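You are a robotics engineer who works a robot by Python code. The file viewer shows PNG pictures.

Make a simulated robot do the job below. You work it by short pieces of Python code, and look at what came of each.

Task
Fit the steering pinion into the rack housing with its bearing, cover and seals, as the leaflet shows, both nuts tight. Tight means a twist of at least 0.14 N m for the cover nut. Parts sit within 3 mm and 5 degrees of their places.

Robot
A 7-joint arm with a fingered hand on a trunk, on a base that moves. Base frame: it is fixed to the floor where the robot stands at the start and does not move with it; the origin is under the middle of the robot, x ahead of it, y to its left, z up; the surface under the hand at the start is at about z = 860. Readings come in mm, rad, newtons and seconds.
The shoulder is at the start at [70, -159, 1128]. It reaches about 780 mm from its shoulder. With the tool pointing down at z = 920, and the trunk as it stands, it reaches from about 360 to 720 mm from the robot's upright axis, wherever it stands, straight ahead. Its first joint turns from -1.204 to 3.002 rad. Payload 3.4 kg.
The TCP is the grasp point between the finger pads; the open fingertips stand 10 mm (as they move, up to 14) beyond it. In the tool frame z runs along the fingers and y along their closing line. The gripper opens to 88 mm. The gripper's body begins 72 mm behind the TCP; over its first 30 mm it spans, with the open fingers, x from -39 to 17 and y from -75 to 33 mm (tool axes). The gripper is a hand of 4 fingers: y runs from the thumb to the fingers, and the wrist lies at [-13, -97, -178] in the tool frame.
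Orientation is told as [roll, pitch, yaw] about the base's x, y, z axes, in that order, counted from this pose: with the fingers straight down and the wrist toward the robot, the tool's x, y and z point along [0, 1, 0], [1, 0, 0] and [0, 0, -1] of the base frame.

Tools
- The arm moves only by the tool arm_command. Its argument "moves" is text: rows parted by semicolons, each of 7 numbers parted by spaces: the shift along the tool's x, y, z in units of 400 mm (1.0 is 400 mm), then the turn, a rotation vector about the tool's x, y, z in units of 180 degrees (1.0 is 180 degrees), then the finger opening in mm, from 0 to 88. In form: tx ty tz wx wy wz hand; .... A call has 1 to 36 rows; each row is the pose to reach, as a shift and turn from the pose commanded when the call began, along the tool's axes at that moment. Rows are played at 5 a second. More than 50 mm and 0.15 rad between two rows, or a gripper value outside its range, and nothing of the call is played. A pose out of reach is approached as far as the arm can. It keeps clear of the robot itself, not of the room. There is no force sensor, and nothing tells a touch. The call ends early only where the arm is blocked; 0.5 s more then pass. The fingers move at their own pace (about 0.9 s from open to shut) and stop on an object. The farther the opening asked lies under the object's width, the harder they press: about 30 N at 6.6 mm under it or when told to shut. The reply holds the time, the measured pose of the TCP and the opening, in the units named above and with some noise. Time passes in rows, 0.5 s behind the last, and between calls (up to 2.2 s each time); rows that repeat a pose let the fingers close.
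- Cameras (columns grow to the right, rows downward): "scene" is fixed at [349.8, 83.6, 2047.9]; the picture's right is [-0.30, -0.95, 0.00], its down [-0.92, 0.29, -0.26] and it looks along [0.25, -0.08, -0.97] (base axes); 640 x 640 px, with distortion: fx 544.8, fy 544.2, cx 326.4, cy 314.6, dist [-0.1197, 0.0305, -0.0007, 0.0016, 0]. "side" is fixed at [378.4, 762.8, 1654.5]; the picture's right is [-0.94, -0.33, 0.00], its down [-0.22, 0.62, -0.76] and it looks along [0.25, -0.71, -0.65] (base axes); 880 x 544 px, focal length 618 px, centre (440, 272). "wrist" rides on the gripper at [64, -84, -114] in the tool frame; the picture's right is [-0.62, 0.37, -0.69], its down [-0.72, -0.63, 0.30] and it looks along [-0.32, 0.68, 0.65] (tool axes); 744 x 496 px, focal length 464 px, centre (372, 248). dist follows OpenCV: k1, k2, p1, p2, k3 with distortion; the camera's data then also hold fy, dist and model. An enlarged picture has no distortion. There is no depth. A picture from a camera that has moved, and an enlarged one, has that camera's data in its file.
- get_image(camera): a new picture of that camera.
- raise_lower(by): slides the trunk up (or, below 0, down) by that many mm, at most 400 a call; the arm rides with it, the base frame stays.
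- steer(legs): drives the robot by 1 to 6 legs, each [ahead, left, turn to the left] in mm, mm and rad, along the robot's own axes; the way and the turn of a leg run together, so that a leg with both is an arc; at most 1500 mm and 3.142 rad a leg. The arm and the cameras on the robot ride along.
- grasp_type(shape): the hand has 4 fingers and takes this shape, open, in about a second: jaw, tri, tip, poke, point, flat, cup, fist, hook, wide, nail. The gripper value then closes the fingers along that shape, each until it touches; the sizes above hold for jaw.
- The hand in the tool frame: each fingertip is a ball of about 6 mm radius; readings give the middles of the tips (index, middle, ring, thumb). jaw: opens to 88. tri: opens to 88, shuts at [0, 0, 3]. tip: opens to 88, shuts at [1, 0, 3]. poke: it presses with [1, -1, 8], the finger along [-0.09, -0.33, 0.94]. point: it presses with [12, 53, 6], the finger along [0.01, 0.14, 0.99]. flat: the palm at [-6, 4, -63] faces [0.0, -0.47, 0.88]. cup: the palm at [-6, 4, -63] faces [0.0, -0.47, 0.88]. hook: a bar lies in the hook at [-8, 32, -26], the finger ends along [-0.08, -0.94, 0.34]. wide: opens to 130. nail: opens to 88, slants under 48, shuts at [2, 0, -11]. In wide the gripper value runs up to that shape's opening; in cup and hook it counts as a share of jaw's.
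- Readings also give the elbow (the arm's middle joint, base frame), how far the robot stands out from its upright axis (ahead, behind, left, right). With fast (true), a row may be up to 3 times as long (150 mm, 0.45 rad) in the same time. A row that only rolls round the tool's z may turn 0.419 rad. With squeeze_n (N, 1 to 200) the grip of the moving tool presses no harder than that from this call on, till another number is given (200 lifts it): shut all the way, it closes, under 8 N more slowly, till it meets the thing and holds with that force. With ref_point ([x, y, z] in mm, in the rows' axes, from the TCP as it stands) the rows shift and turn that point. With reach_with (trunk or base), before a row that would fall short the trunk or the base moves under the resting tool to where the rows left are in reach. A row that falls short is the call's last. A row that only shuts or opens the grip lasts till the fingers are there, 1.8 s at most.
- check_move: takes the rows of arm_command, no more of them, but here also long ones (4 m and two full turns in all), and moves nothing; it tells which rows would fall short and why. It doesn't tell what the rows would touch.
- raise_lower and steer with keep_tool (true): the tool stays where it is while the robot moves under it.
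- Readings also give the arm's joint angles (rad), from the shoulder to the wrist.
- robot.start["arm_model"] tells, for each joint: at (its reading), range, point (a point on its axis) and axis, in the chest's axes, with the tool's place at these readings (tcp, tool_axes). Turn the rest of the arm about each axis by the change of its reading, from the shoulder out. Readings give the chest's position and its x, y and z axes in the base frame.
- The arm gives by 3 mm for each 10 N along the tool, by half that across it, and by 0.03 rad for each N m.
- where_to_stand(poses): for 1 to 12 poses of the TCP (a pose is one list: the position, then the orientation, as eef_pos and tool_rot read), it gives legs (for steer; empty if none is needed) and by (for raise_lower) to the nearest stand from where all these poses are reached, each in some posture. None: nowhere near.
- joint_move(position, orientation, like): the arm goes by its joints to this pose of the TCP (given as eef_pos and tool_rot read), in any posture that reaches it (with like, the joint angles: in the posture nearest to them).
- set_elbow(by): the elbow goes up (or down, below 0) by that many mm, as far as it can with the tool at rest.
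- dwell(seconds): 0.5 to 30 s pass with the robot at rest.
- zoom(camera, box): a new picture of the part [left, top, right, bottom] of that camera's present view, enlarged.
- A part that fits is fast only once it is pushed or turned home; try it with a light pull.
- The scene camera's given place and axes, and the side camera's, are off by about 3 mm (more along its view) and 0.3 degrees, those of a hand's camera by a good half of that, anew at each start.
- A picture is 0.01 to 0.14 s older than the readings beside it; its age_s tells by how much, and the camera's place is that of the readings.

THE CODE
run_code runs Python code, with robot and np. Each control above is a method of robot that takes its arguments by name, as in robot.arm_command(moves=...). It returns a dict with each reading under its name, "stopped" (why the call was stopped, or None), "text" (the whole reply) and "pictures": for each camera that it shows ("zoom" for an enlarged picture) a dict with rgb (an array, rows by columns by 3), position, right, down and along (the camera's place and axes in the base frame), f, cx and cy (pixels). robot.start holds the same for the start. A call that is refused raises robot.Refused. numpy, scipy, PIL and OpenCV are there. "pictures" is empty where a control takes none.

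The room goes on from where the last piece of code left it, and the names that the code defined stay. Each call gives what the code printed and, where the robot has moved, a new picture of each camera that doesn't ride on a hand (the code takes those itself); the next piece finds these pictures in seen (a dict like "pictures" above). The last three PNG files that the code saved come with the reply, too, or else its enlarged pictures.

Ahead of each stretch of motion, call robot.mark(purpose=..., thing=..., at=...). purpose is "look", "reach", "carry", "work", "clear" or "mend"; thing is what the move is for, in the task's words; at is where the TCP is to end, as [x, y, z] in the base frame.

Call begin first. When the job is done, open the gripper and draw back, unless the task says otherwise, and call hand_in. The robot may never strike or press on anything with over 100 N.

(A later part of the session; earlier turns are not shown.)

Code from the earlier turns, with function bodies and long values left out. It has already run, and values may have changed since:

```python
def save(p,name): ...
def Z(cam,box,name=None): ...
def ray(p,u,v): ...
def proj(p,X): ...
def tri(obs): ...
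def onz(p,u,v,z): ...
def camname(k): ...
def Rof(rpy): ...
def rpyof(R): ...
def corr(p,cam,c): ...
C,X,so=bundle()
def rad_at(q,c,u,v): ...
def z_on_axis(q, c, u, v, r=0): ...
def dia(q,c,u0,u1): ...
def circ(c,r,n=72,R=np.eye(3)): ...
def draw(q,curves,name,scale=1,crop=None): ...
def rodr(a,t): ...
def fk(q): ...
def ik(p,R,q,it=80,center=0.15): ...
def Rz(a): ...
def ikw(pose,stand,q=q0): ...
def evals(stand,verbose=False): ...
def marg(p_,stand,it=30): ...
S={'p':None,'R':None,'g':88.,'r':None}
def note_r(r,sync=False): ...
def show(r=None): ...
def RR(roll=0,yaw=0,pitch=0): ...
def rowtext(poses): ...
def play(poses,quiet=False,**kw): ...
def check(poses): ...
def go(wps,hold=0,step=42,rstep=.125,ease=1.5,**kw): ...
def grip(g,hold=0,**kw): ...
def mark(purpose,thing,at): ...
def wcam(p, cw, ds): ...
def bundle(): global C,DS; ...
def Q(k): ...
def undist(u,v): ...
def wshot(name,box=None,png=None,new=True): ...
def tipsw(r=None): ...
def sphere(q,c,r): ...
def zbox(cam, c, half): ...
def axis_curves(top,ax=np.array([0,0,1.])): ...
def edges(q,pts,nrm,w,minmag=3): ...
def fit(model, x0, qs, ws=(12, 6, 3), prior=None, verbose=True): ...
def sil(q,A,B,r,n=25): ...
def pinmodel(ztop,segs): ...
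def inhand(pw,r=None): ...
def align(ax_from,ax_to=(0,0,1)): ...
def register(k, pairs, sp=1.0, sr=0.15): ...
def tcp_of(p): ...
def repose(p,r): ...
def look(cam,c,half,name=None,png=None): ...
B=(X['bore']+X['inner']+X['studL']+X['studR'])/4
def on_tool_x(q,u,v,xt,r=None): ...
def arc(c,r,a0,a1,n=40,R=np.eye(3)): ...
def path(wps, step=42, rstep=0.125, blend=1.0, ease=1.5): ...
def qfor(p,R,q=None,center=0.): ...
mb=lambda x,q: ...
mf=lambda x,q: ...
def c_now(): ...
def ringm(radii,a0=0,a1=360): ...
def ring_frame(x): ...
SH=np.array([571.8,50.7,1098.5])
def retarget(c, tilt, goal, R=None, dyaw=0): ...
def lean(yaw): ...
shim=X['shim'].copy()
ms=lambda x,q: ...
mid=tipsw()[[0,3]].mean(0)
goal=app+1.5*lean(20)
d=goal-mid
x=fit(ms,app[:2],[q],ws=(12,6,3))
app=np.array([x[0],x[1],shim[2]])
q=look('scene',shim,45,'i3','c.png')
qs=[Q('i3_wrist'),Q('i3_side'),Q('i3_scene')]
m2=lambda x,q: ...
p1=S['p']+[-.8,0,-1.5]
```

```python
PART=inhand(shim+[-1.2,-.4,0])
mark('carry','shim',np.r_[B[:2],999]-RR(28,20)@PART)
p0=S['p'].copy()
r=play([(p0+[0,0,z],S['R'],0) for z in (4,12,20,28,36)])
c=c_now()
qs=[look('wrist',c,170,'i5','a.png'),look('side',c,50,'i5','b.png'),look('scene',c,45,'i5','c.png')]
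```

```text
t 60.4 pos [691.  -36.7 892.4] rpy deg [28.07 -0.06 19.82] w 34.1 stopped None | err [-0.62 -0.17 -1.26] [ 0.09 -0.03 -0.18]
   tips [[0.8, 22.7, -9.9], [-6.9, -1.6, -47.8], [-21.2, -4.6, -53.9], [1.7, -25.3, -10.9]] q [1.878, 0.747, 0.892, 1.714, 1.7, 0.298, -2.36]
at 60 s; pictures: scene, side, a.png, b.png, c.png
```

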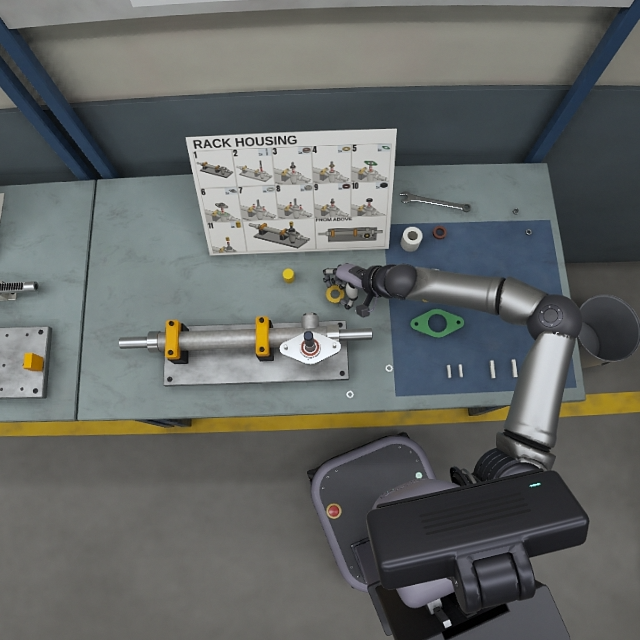

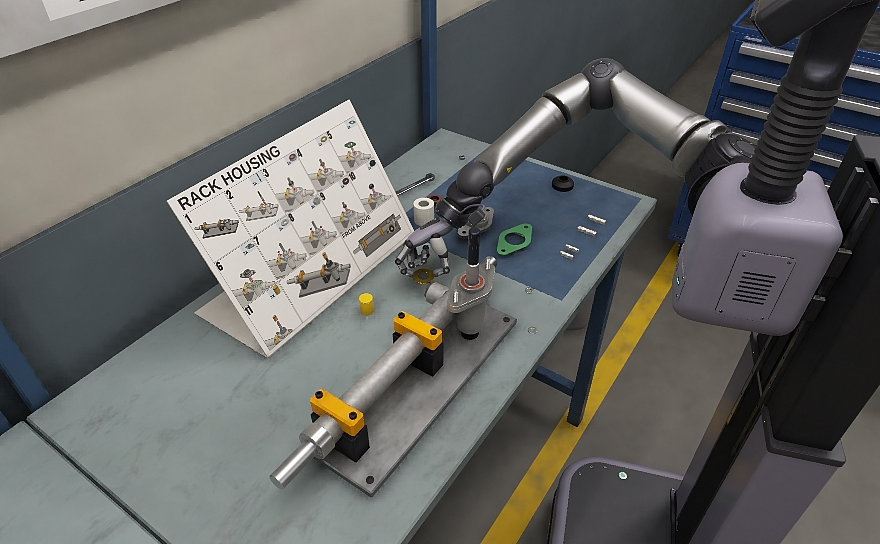

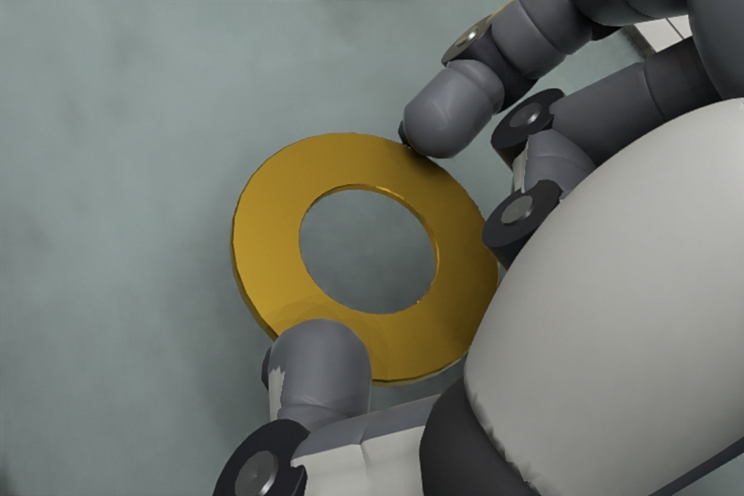

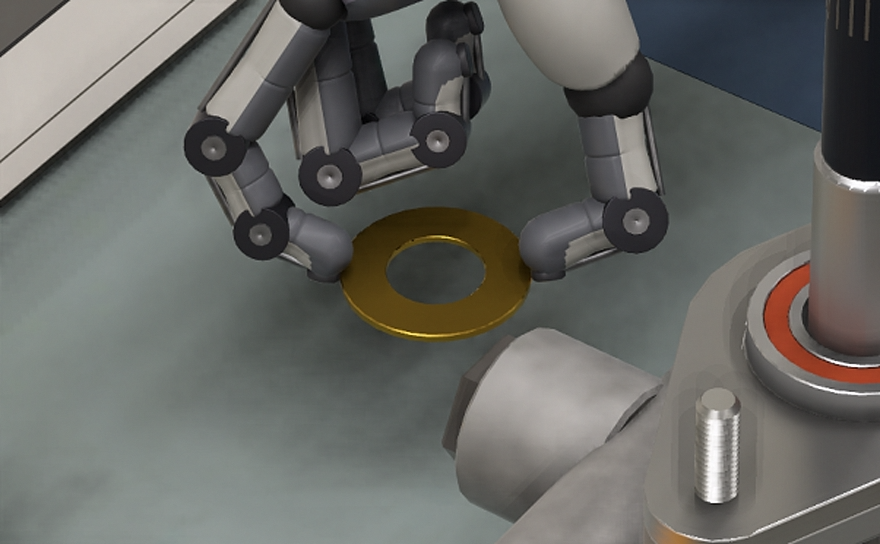

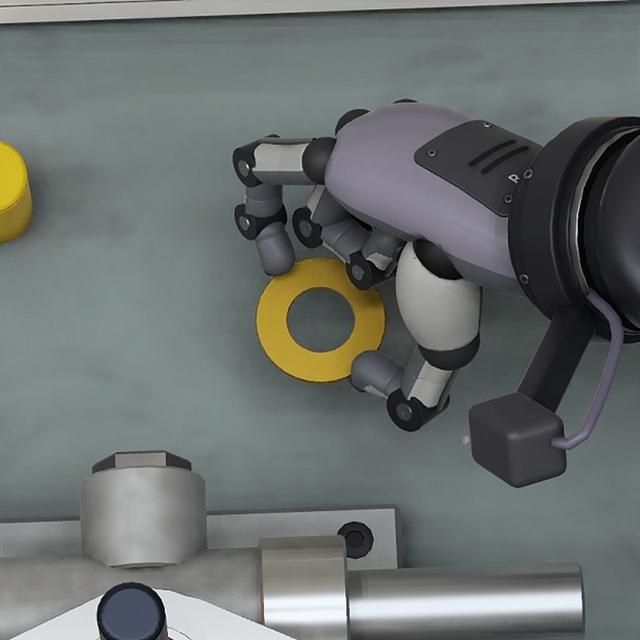

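```python
msr=ringm([19.9,10.55])
xb=fit(msr,np.r_[c,0,0],qs[1:],ws=(10,5,3));PART=inhand(xb[:3]);print(PART)
Rh=S['R'];h=SH+[0,0,9]-Rh@PART
ps=path([([684,-32,1040],None,None),(h+[22,-16,26],None,None),(h+[0,0,12],None,None,20),(h,None,None,10)],step=40,ease=1.8)
r=play(ps);c=c_now()
qs=[look('wrist',c,200,'i6','c.png'),look('side',c,60,'i6'),look('scene',c,45,'i6')]
xb=fit(msr,np.r_[c,0,0],qs[1:],ws=(12,5,3));draw(qs[1],msr(xb,0),'a.png');draw(qs[2],msr(xb,0),'b.png')
```

```text
fit [691.01 -40.19 899.07  -2.71   2.5 ] median px 0.49 inl [(118, 120), (114, 120)]
[ 0.24 -1.17 -7.43]
t 63.1 pos [ 571.7   54.7 1101.2] rpy deg [28.07 -0.06 19.82] w 34.1 stopped None | err [-0.08  0.52  0.37] [ 0.09 -0.03 -0.18]
   tips [[0.7, 21.8, -9.5], [-6.9, -1.6, -47.8], [-21.2, -4.6, -53.9], [1.7, -25.3, -10.9]] q [2.447, 0.667, 1.047, 2.082, 1.787, 0.634, -1.843]
fit [ 572.45   49.7  1105.22   -5.43    9.11] median px 0.54 inl [(117, 120), (112, 120)]
at 63 s; pictures: scene, side, c.png, a.png, b.png
```

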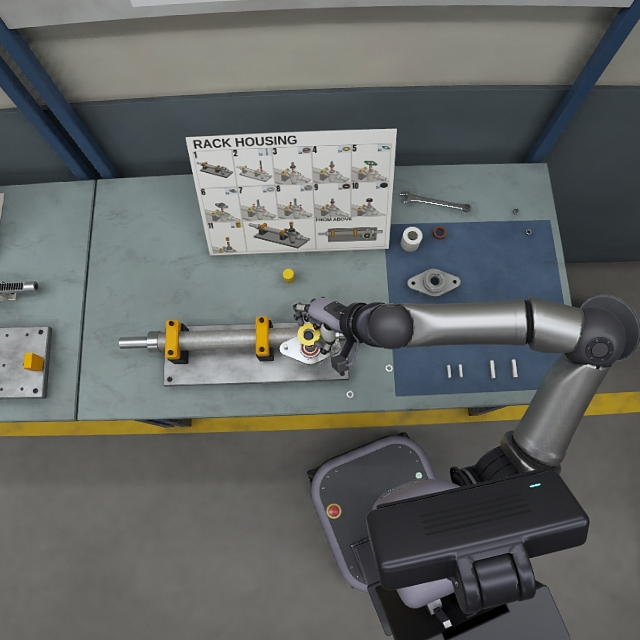

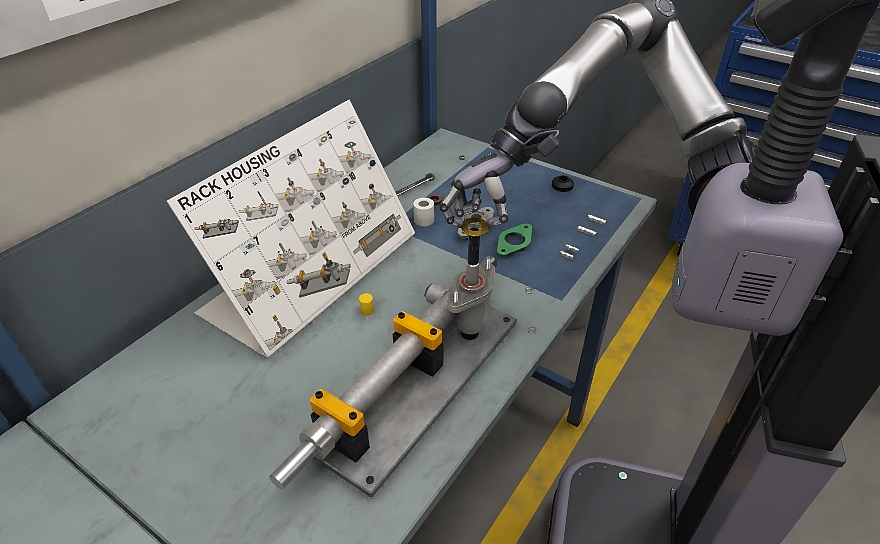

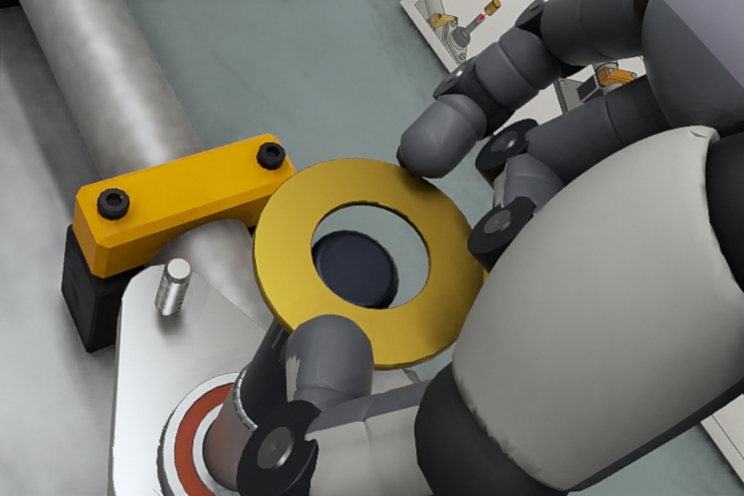

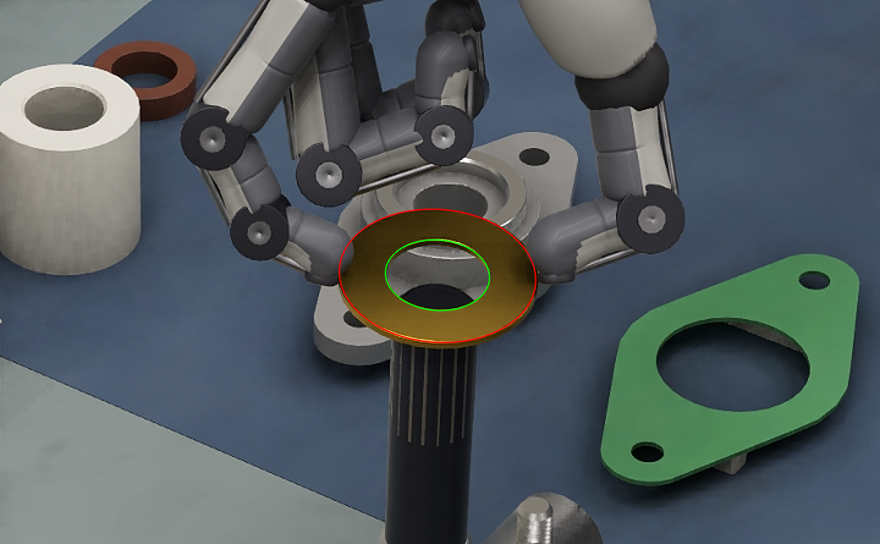

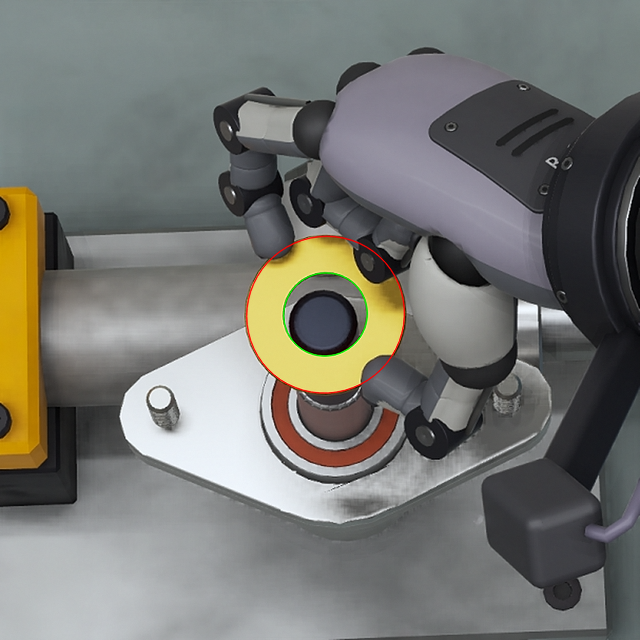

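```python
p1,R1=retarget(xb[:3],xb[3:]*.9,[571.9,50.7,1103.5])
r=go([(p1,R1,None,4),(p1-[0,0,8],R1,None,6),(p1-[0,0,58],R1,None,14)],ease=1,rstep=.07)
c=np.array([572,50.6,1045.5])
qs=[look('wrist',c,200,'i7','c.png'),look('side',c,60,'i7'),look('scene',c,45,'i7')]
msr2=lambda x,q: ringm([19.9])(x,q)+ringm([10.55],60,230)(x,q)
xb=fit(msr2,np.r_[c,0,0],qs[1:],ws=(12,5,3));draw(qs[1],msr2(xb,0),'a.png');draw(qs[2],msr2(xb,0),'b.png')
```

```text
t 64.8 pos [ 571.7   56.  1040.4] rpy deg [33.4   0.97 19.94] w 34.1 stopped None | err [ 0.66  0.51 -1.17] [ 0.05 -0.03 -0.11]
   tips [[0.7, 21.8, -9.5], [-6.9, -1.6, -47.8], [-21.2, -4.6, -53.9], [1.7, -25.3, -10.9]] q [2.349, 0.675, 0.929, 2.155, 1.529, 0.442, -1.639]
fit [ 571.53   51.05 1045.68   -1.22    2.61] median px 0.44 inl [(112, 120), (115, 120)]
at 65 s; pictures: scene, side, c.png, a.png, b.png
```

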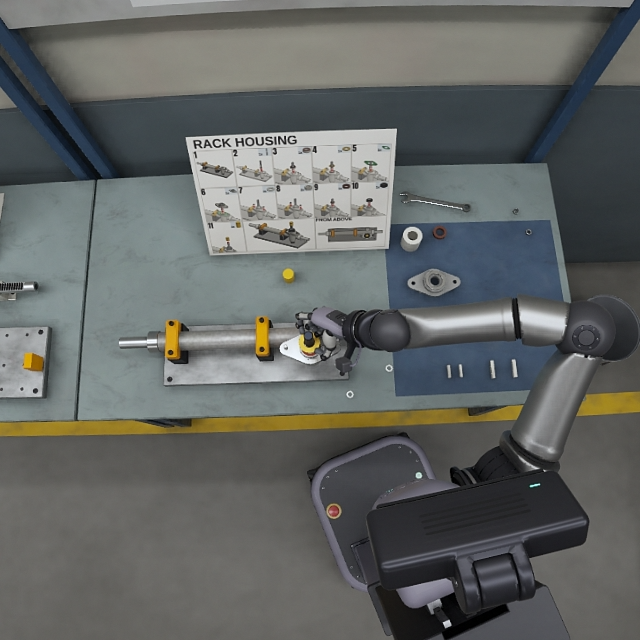

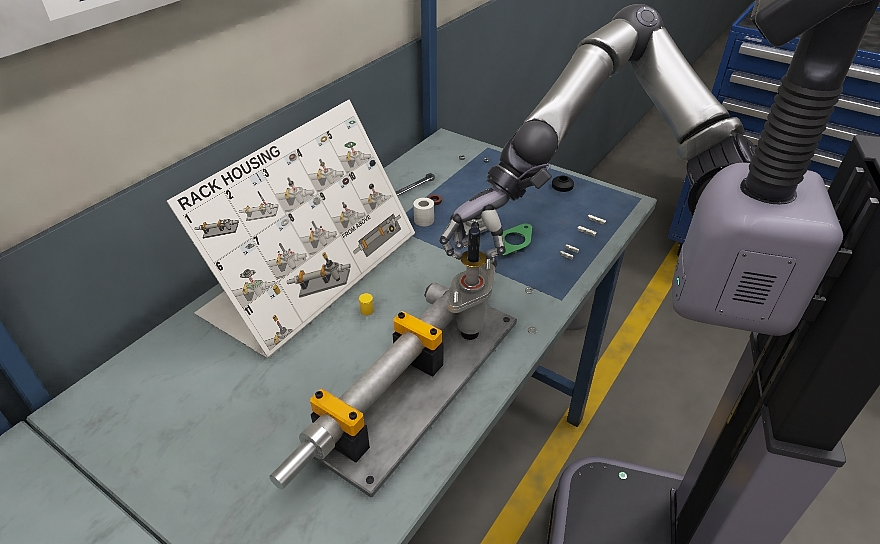

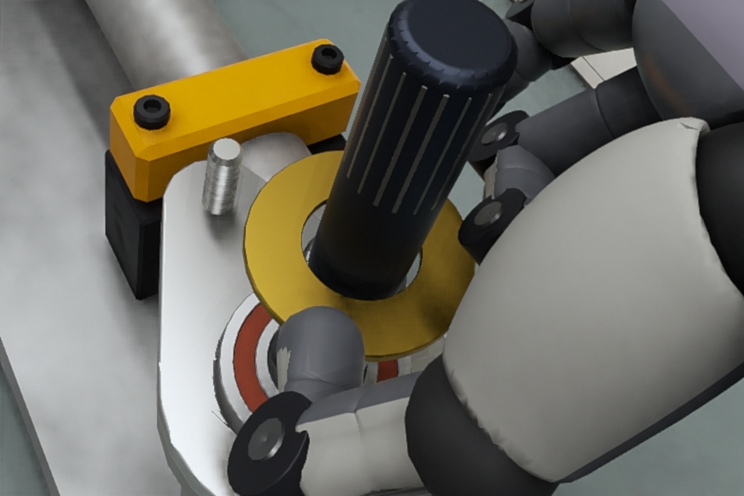

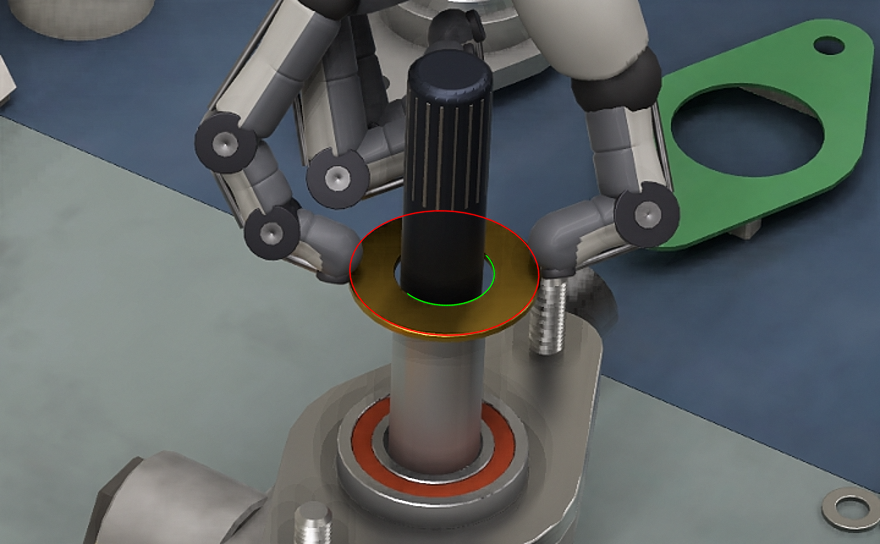

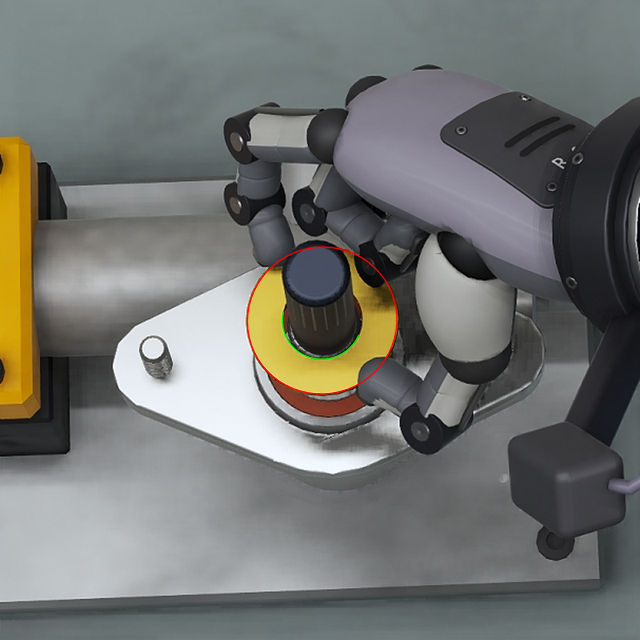

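```python
p1,R1=retarget(xb[:3],xb[3:]*.5,[572.2,50.5,1042.5])
r=go([(p1,R1,None,4),(p1-[0,0,8],R1,None,6),(p1-[0,0,36],R1,None,12),(p1-[0,0,43.3],R1,None,5)],ease=1,rstep=.07)
c=np.array([572.3,50.5,999])
qs=[look('wrist',c,200,'i8','c.png'),look('side',c,60,'i8'),look('scene',c,45,'i8')]
xb=fit(msr2,np.r_[c,0,0],qs[1:],ws=(8,5,3));draw(qs[1],msr2(xb,0),'a.png')
```

```text
t 66.6 pos [571.8  53.6 995.6] rpy deg [34.26  1.03 20.  ] w 33.8 stopped None | err [ 0.12 -1.4   0.44] [ 0.09 -0.03 -0.07]
   tips [[0.3, 22.6, -9.7], [-6.9, -1.6, -47.8], [-21.2, -4.6, -53.9], [2.0, -24.6, -12.4]] q [2.229, 0.674, 0.895, 2.175, 1.211, 0.396, -1.414]
fit [ 572.47   50.9  1000.23    3.96    2.42] median px 0.44 inl [(99, 120), (105, 120)]
at 67 s; pictures: scene, side, c.png, a.png
```

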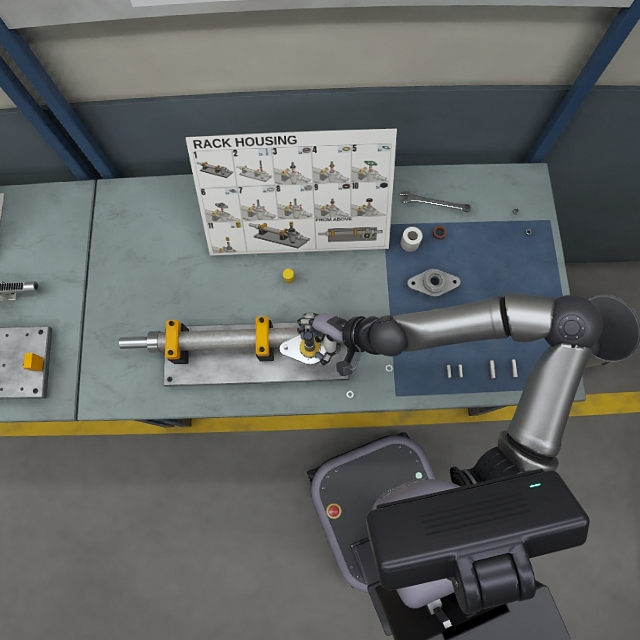

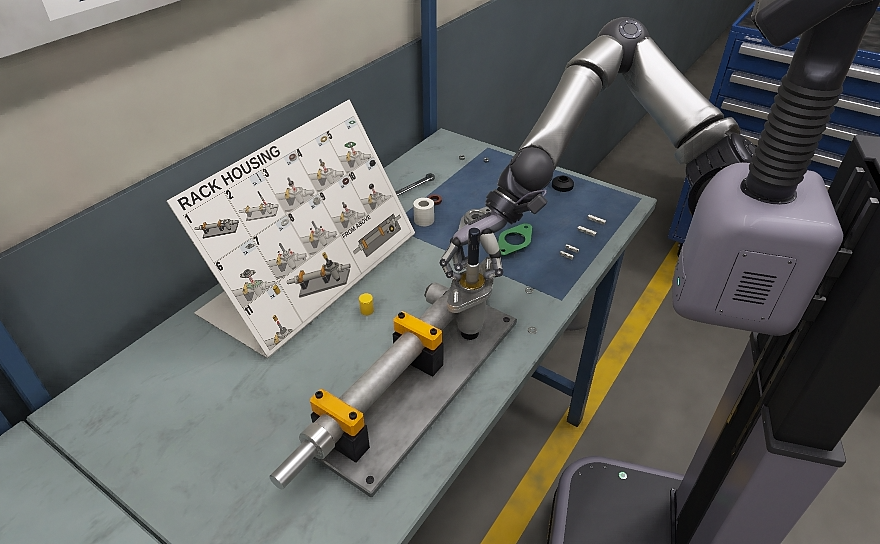

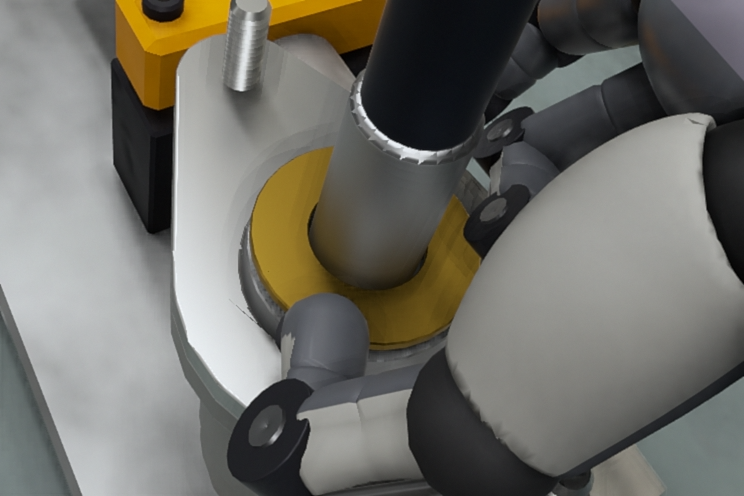

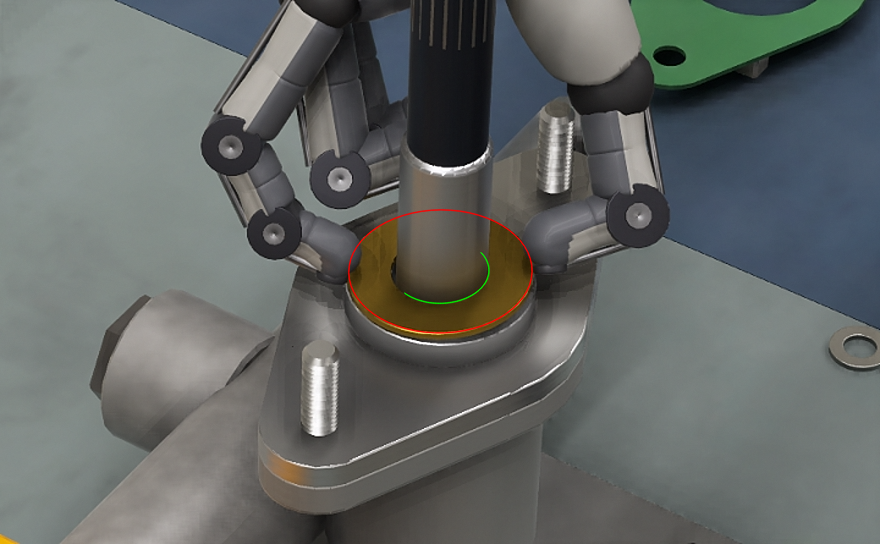

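```python
p0=S['p'].copy();gc=X['gasC'].copy()
Rg=RR(25,0);PING=np.array([0.2,0,2.5]);tg=gc+[0,0,-1.2]-Rg@PING
mark('clear','shim',p0+[0,0,40]+50*lean(20))
r=play([(p0,S['R'],47)],quiet=True)
ps=path([(p0+[0,0,34],None,47,16),(p0+[0,0,48]+55*lean(20),None,47,28),([575,-140,1030],RR(27,6),78),(tg+[0,0,60],Rg,78),(tg+[0,0,26],Rg,78,20)],ease=1.5)
check(ps)
mark('reach','gasket',tg)
r=play(ps)
qs=[look('wrist',gc,260,'j1'),look('side',gc,70,'j1'),look('scene',gc,55,'j1')]
for q,n in zip(qs,'abc'): draw(q,[circ(gc,21.55),circ(X['gasL'],4.5),circ(X['gasR'],4.5)]+[sphere(q,t,6) for t in tipsw()[[0,3]]],n+'.png')
c=np.array([572.3,50.5,998.5]);q2=[look('side',c,60,'j2'),look('scene',c,45,'j2')];xb=fit(msr2,np.r_[c,0,0],q2,ws=(8,5,3))
```

```text
every row is in reach
fingertips at the last pose, as now bent (base frame): [[596.0, -246.0, 906.0], [563.0, -266.0, 931.0], [560.0, -281.0, 931.0], [537.0, -246.0, 908.0]]
t 71.4 pos [ 564.1 -242.7  897.8] rpy deg [25.21  0.    0.11] w 79.9 stopped None | err [-1.35 -0.23 -0.74] [0.21 0.   0.11]
   tips [[-0.6, 44.1, 3.8], [-7.0, -2.8, -38.6], [-20.8, -5.6, -47.2], [0.1, -45.5, 3.5]] q [2.464, 1.957, 0.553, 2.285, 1.208, 0.885, -2.431]
fit [572.37  50.48 999.09  -0.74   2.56] median px 0.47 inl [(106, 120), (108, 120)]
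at 71 s; pictures: scene, side, a.png, b.png, c.png
```

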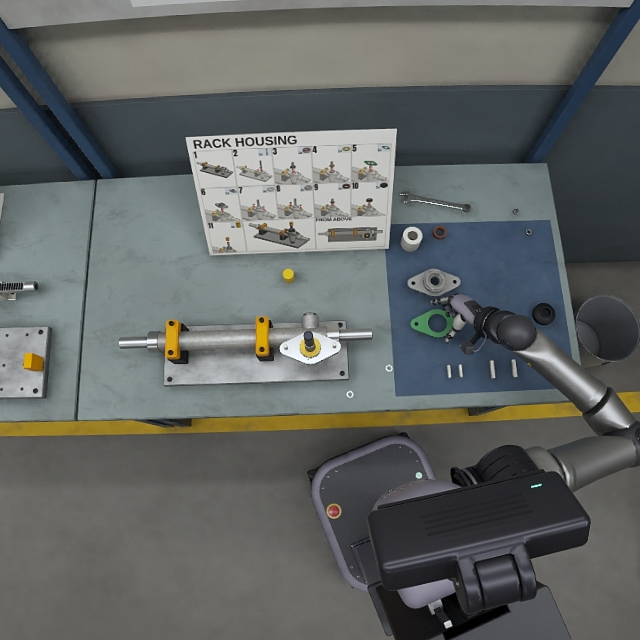

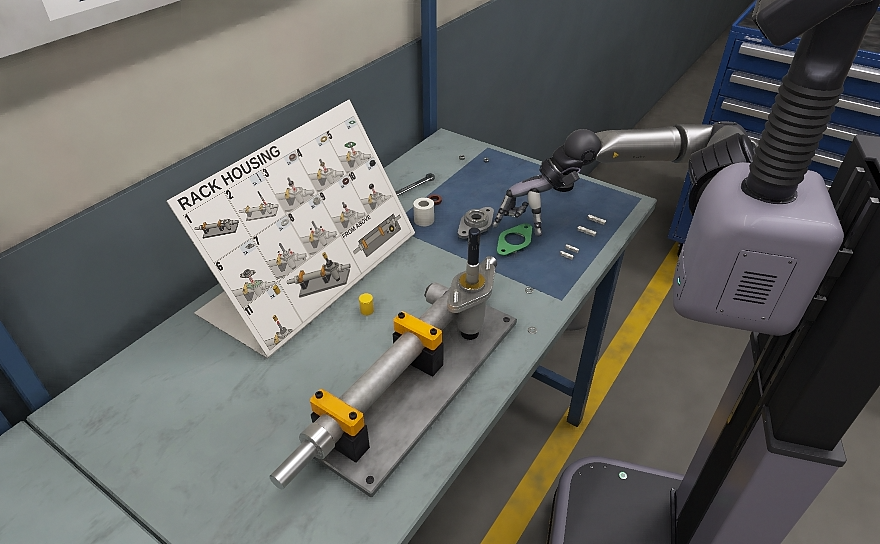

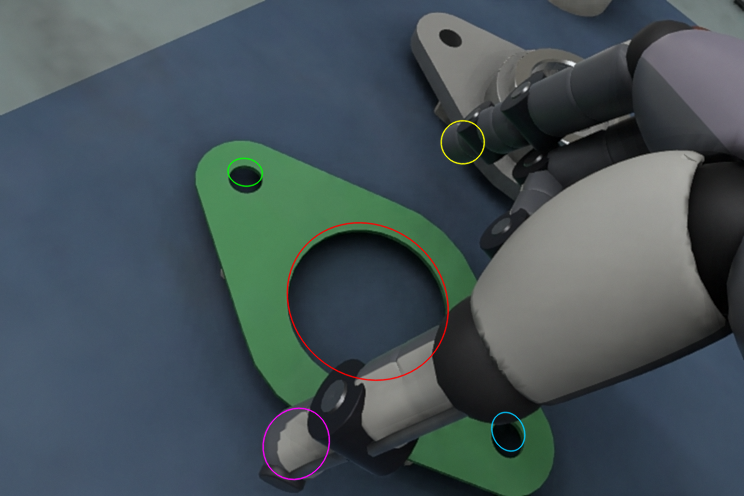

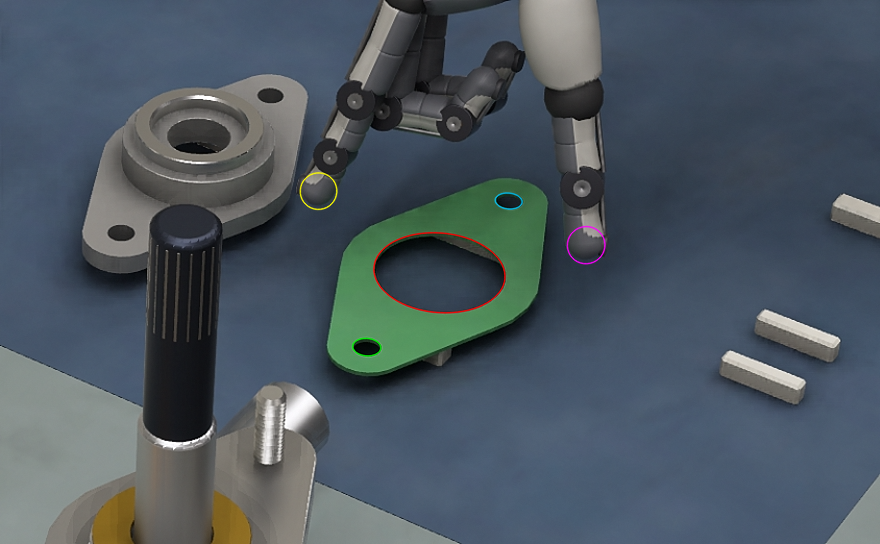

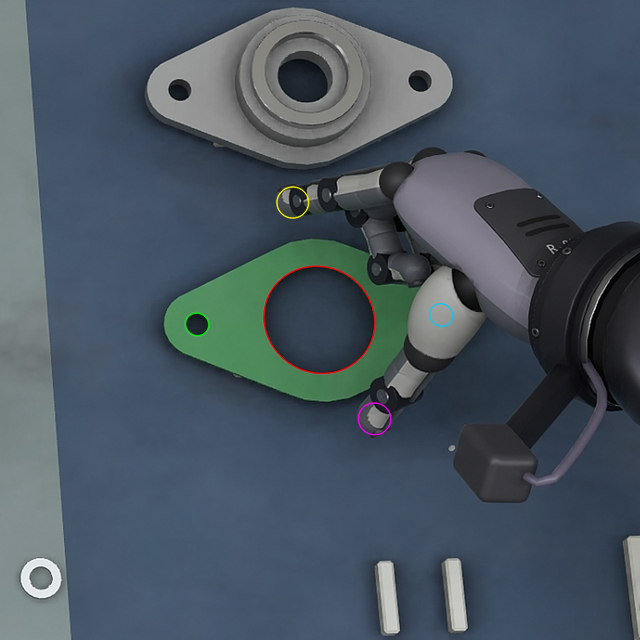

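```python
def hand_offset(k,curves,ws=(14,7,3),prior=2.0):
    # true hand place minus its reading, from known curves seen in wrist picture k
    q=Q(k);x=fit(lambda x,q:[cv-x for cv in curves],np.zeros(3),[q],ws=ws,prior=[prior/3]*3)
    return x
cv=[arc(gc,21.55,-60,120),circ(X['gasL'],4.5),circ(X['covL'],4.5),arc(X['gasR'],4.5,130,300)]
ho=hand_offset('j1_wrist',cv);draw(Q('j1_wrist'),[c_-ho for c_ in cv],'a.png')
mid=tipsw()[[0,3]].mean(0)+ho;goal=gc+[0,0,-1.3];d=goal-mid;print(ho,d)
```

```text
fit [0.82 0.97 1.66] median px 0.05 inl [(226, 226)]
[0.82 0.97 1.66] [  1.23  -0.83 -25.79]
at 71 s; pictures: a.png
```

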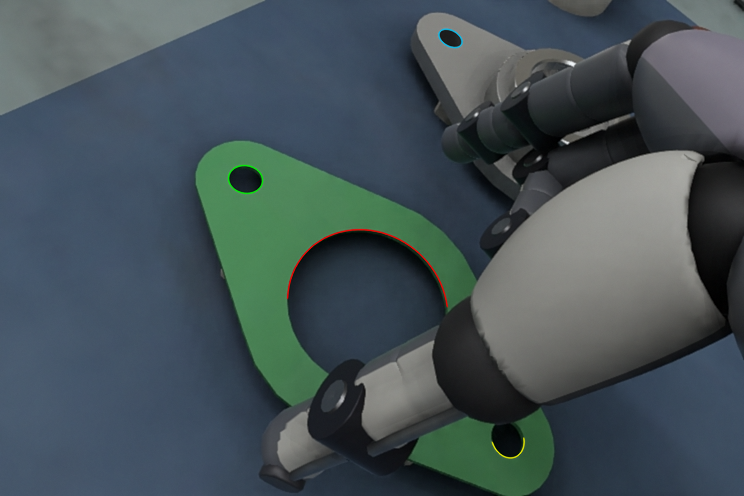

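```python
r=go([(S['p']+d+[0,0,8],None,None,10),(S['p']+d,None,None,5)],ease=1)
qs=[look('wrist',gc,260,'j3'),look('side',gc,70,'j3')]
cv=[arc(gc,21.55,-60,120),circ(X['gasL'],4.5),circ(X['covL'],4.5)]
ho=hand_offset('j3_wrist',cv);print(tipsw()[[0,3]]+ho-gc)
draw(qs[0],[c_-ho for c_ in cv],'a.png');draw(qs[1],[sphere(qs[1],t+ho,6) for t in tipsw()[[0,3]]],'b.png')
```

```text
t 73.1 pos [ 567.2 -243.6  872. ] rpy deg [25.21  0.    0.11] w 79.8 stopped None | err [ 0.52 -0.3  -0.75] [0.21 0.   0.11]
   tips [[-0.6, 44.1, 3.8], [-7.0, -2.8, -38.6], [-20.8, -5.6, -47.2], [0.1, -45.5, 3.5]] q [2.456, 1.943, 0.471, 2.25, 1.159, 0.801, -2.429]
fit [-0.57  1.24  3.18] median px 0.09 inl [(113, 186)]
[[ 45.28   0.04  -0.07]
 [-44.32   0.37   0.5 ]]
at 73 s; pictures: scene, side, a.png, b.png
```

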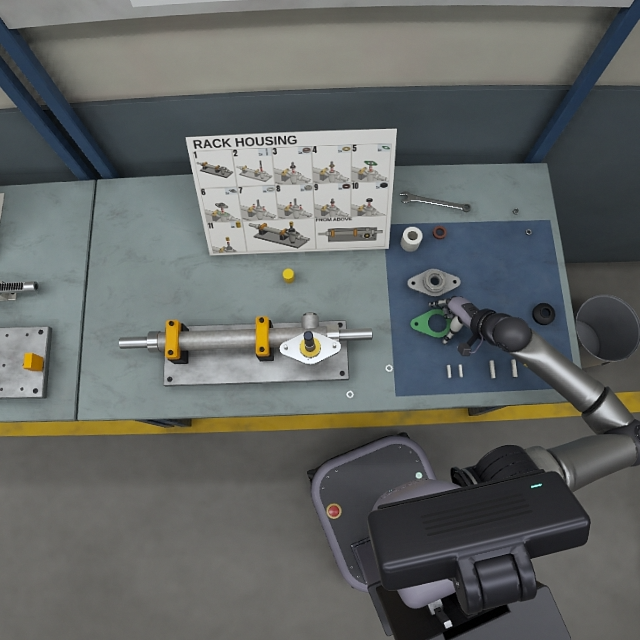

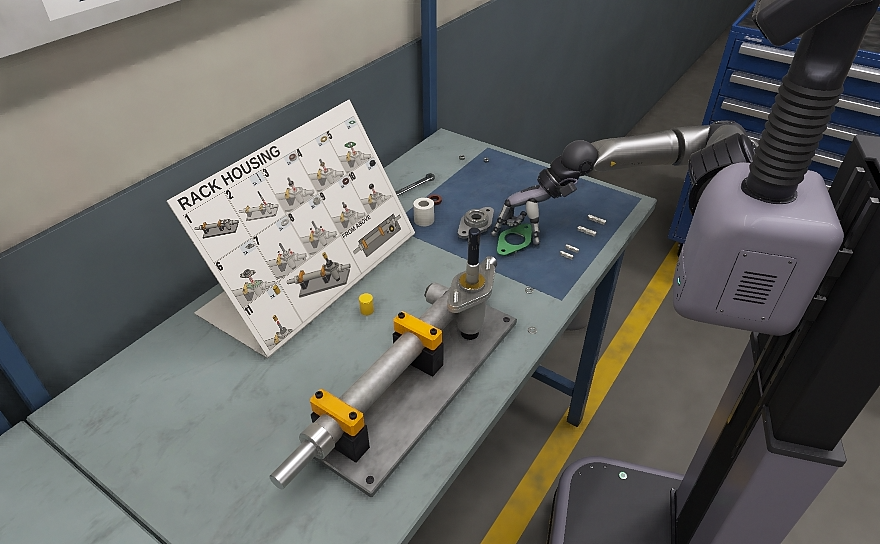

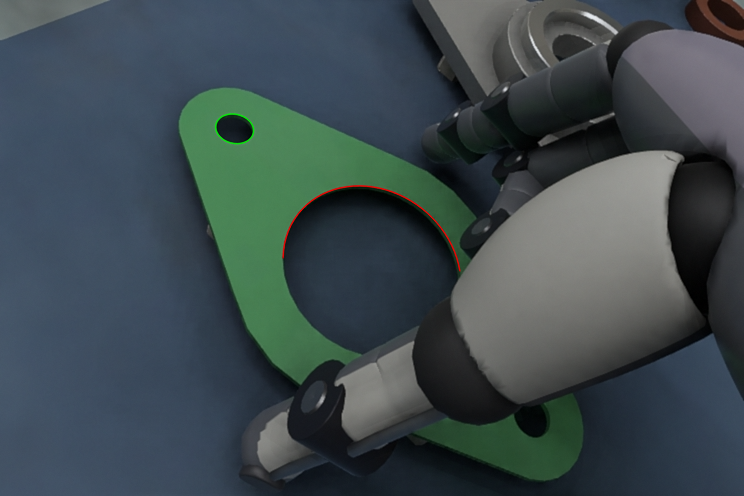

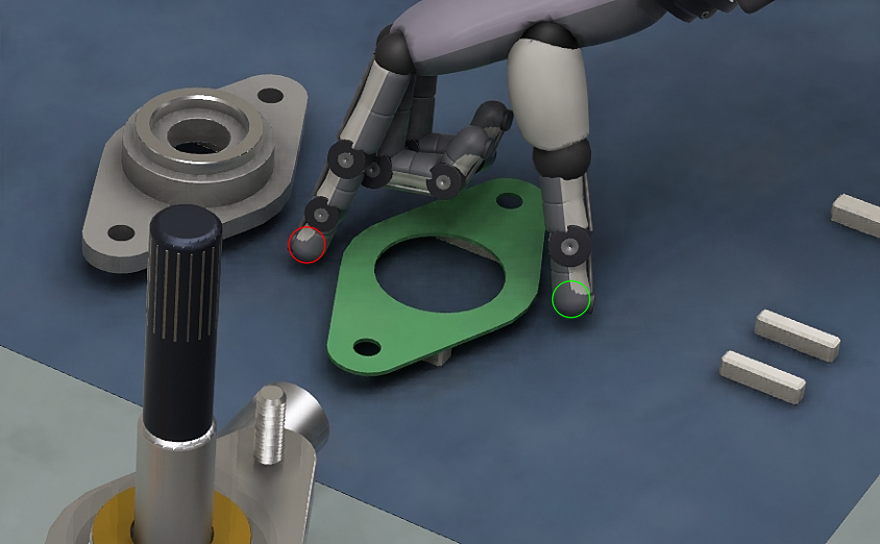

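```python
p1=S['p']+[-.4,0,-1.2]
r=play([(p1,S['R'],78),(p1,S['R'],51)],squeeze_n=8)
qs=[look('wrist',gc,260,'j4','a.png'),look('side',gc,70,'j4','b.png')]
```

```text
t 74.7 pos [ 567.2 -242.2  871.3] rpy deg [25.21  0.    0.11] w 56.8 stopped None | err [ 0.92  1.1  -0.25] [0.21 0.   0.11]
   tips [[0.9, 26.0, -6.5], [-6.8, -3.7, -45.3], [-20.5, -5.7, -52.6], [0.1, -25.5, -7.1]] q [2.457, 1.939, 0.464, 2.244, 1.157, 0.794, -2.428]
at 75 s; pictures: scene, side, a.png, b.png
```

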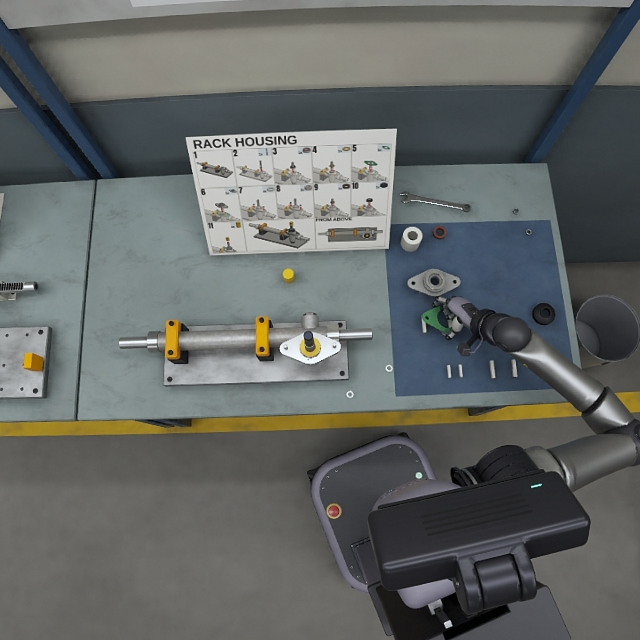

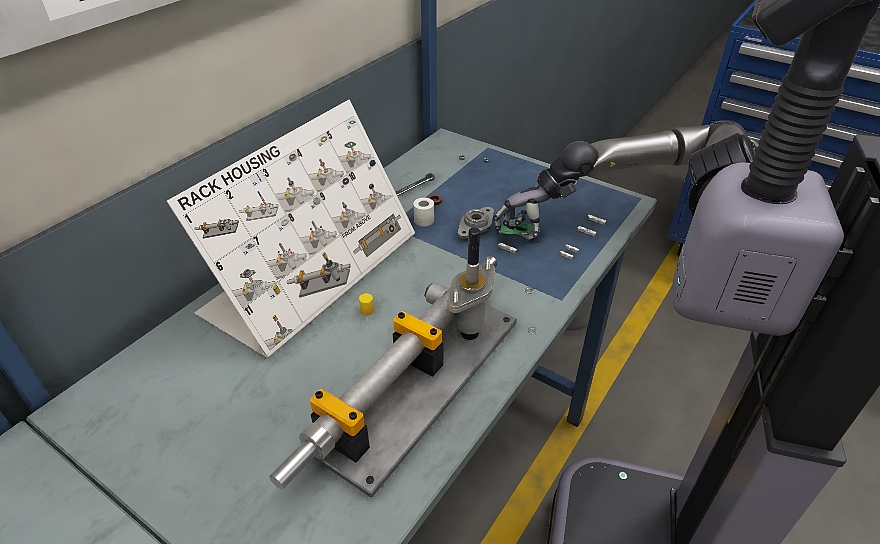

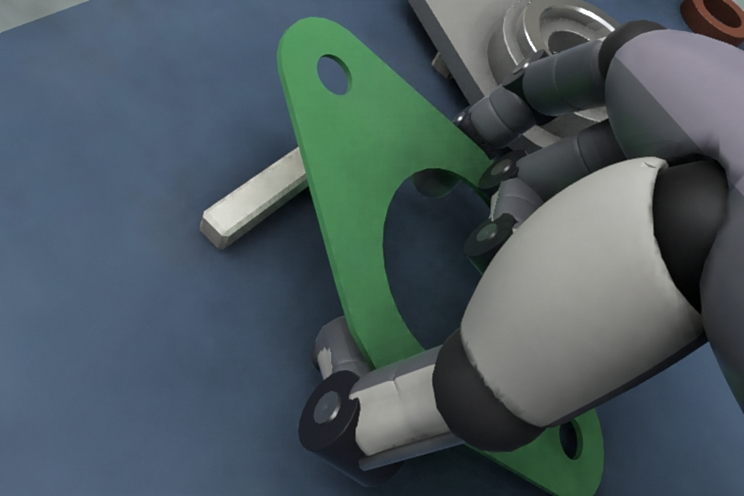

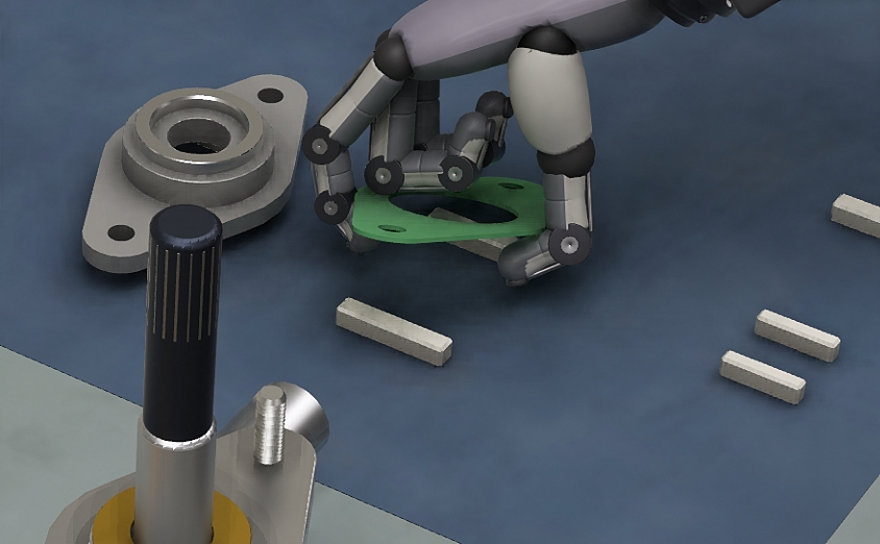

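```python
mark('mend','gasket',S['p'])
r=robot.grasp_type(shape='tip');note_r(r);S['g']=88;show(r)
qs=[look('wrist',gc,260,'j5','a.png'),look('side',gc,70,'j5','b.png'),look('scene',gc,55,'j5','c.png')]
```

```text
t 75.6 pos [ 567.2 -242.2  871.3] rpy deg [25.21  0.    0.11] w 83.2 stopped None | err [ 0.92  1.1  -0.25] [0.21 0.   0.11]
   tips [[0.1, 49.2, 1.9], [-6.8, -4.1, -40.2], [-21.2, -6.4, -47.0], [0.9, -48.3, 2.3]] q [2.457, 1.939, 0.464, 2.244, 1.157, 0.794, -2.428]
at 76 s; pictures: scene, side, a.png, b.png, c.png
```

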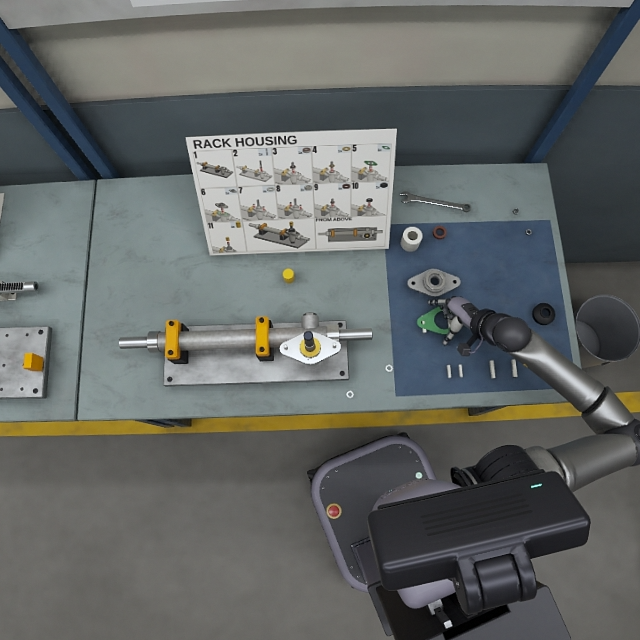

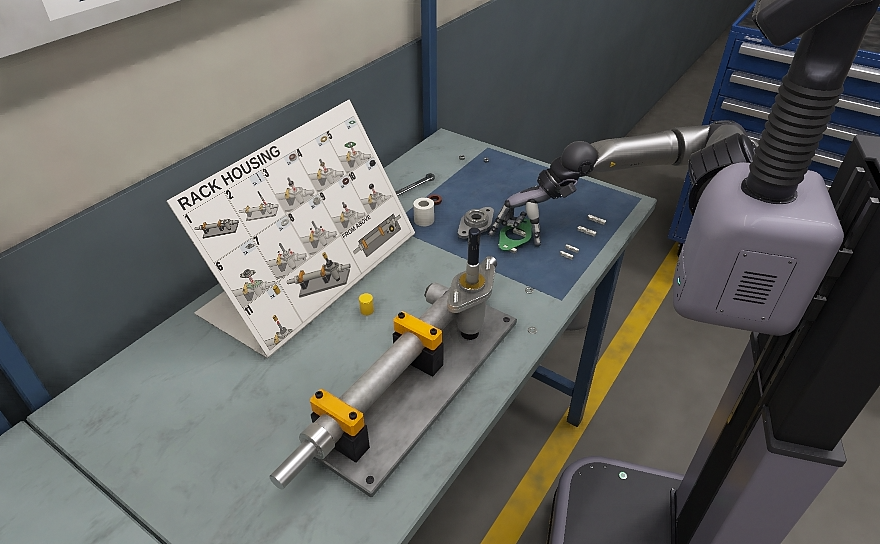

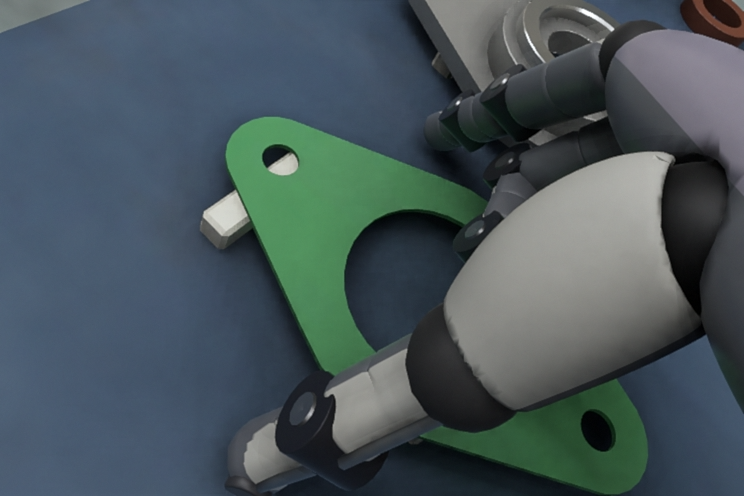

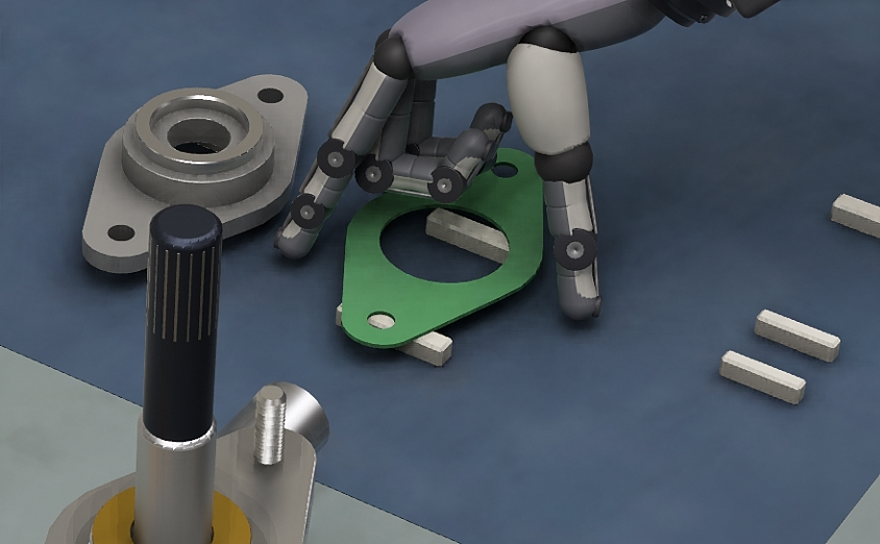

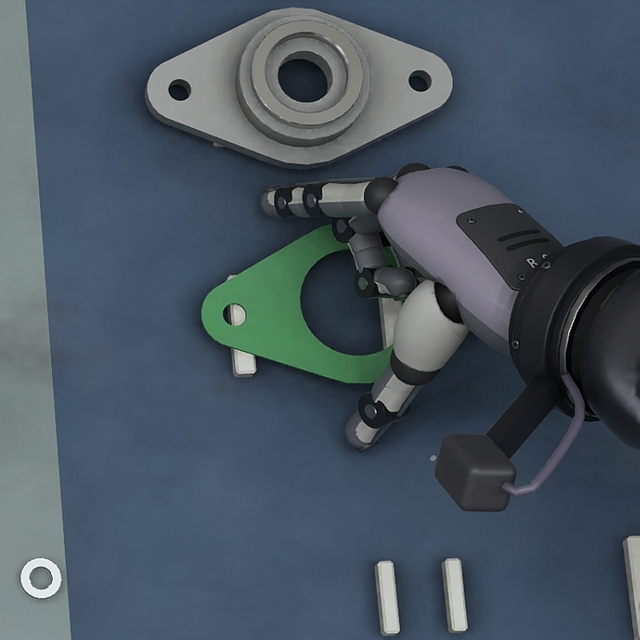

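```python
def plate_frame(x): # x,y,z,tiltx,tilty,yaw(deg of the long axis)
    return ring_frame(x)@Rz(np.radians(x[5]))
def gasm(big=(0,360),right=True,left=True):
    def m(x,q):
        R=plate_frame(x);o=[arc(x[:3],21.55,big[0],big[1],60,R)]
        if left: o.append(circ(x[:3]+R@[47.5,0,0],4.5,30,R))
        if right: o.append(circ(x[:3]-R@[47.5,0,0],4.5,30,R))
        return o
    return m
hl,_=tri([(qs[1],381,320),(qs[2],234,314)]);hr=onz(qs[1],505,170,871.6);print(hl,hr,np.linalg.norm(hl-hr))
x0=np.r_[(hl+hr)/2,0,0,np.degrees(np.arctan2(*(hl-hr)[1::-1]))]
mg=gasm((-70,90));xg=fit(mg,x0,qs[1:],ws=(6,3),prior=[2,2,.3,.3,.3,2])
draw(qs[1],mg(xg,0),'a.png');draw(qs[2],mg(xg,0),'b.png')
ho=hand_offset('j5_wrist',gasm((-70,90))(xg,0));draw(qs[0],[c_-ho for c_ in gasm((-70,90))(xg,0)],'c.png')
print(tipsw()[[0,3]]+ho-xg[:3])
```

```text
[ 577.33 -210.27  871.62] [ 558.26 -304.03  871.6 ] 95.68191549131637
fit [ 567.76 -257.04  871.73   -0.01    0.34   78.59] median px 0.1 inl [(115, 122), (91, 122)]
fit [-0.11 -0.14  1.79] median px 0.05 inl [(120, 122)]
[[ 48.53  15.7   -0.31]
 [-48.97  16.4   -0.33]]
at 76 s; pictures: a.png, b.png, c.png
```

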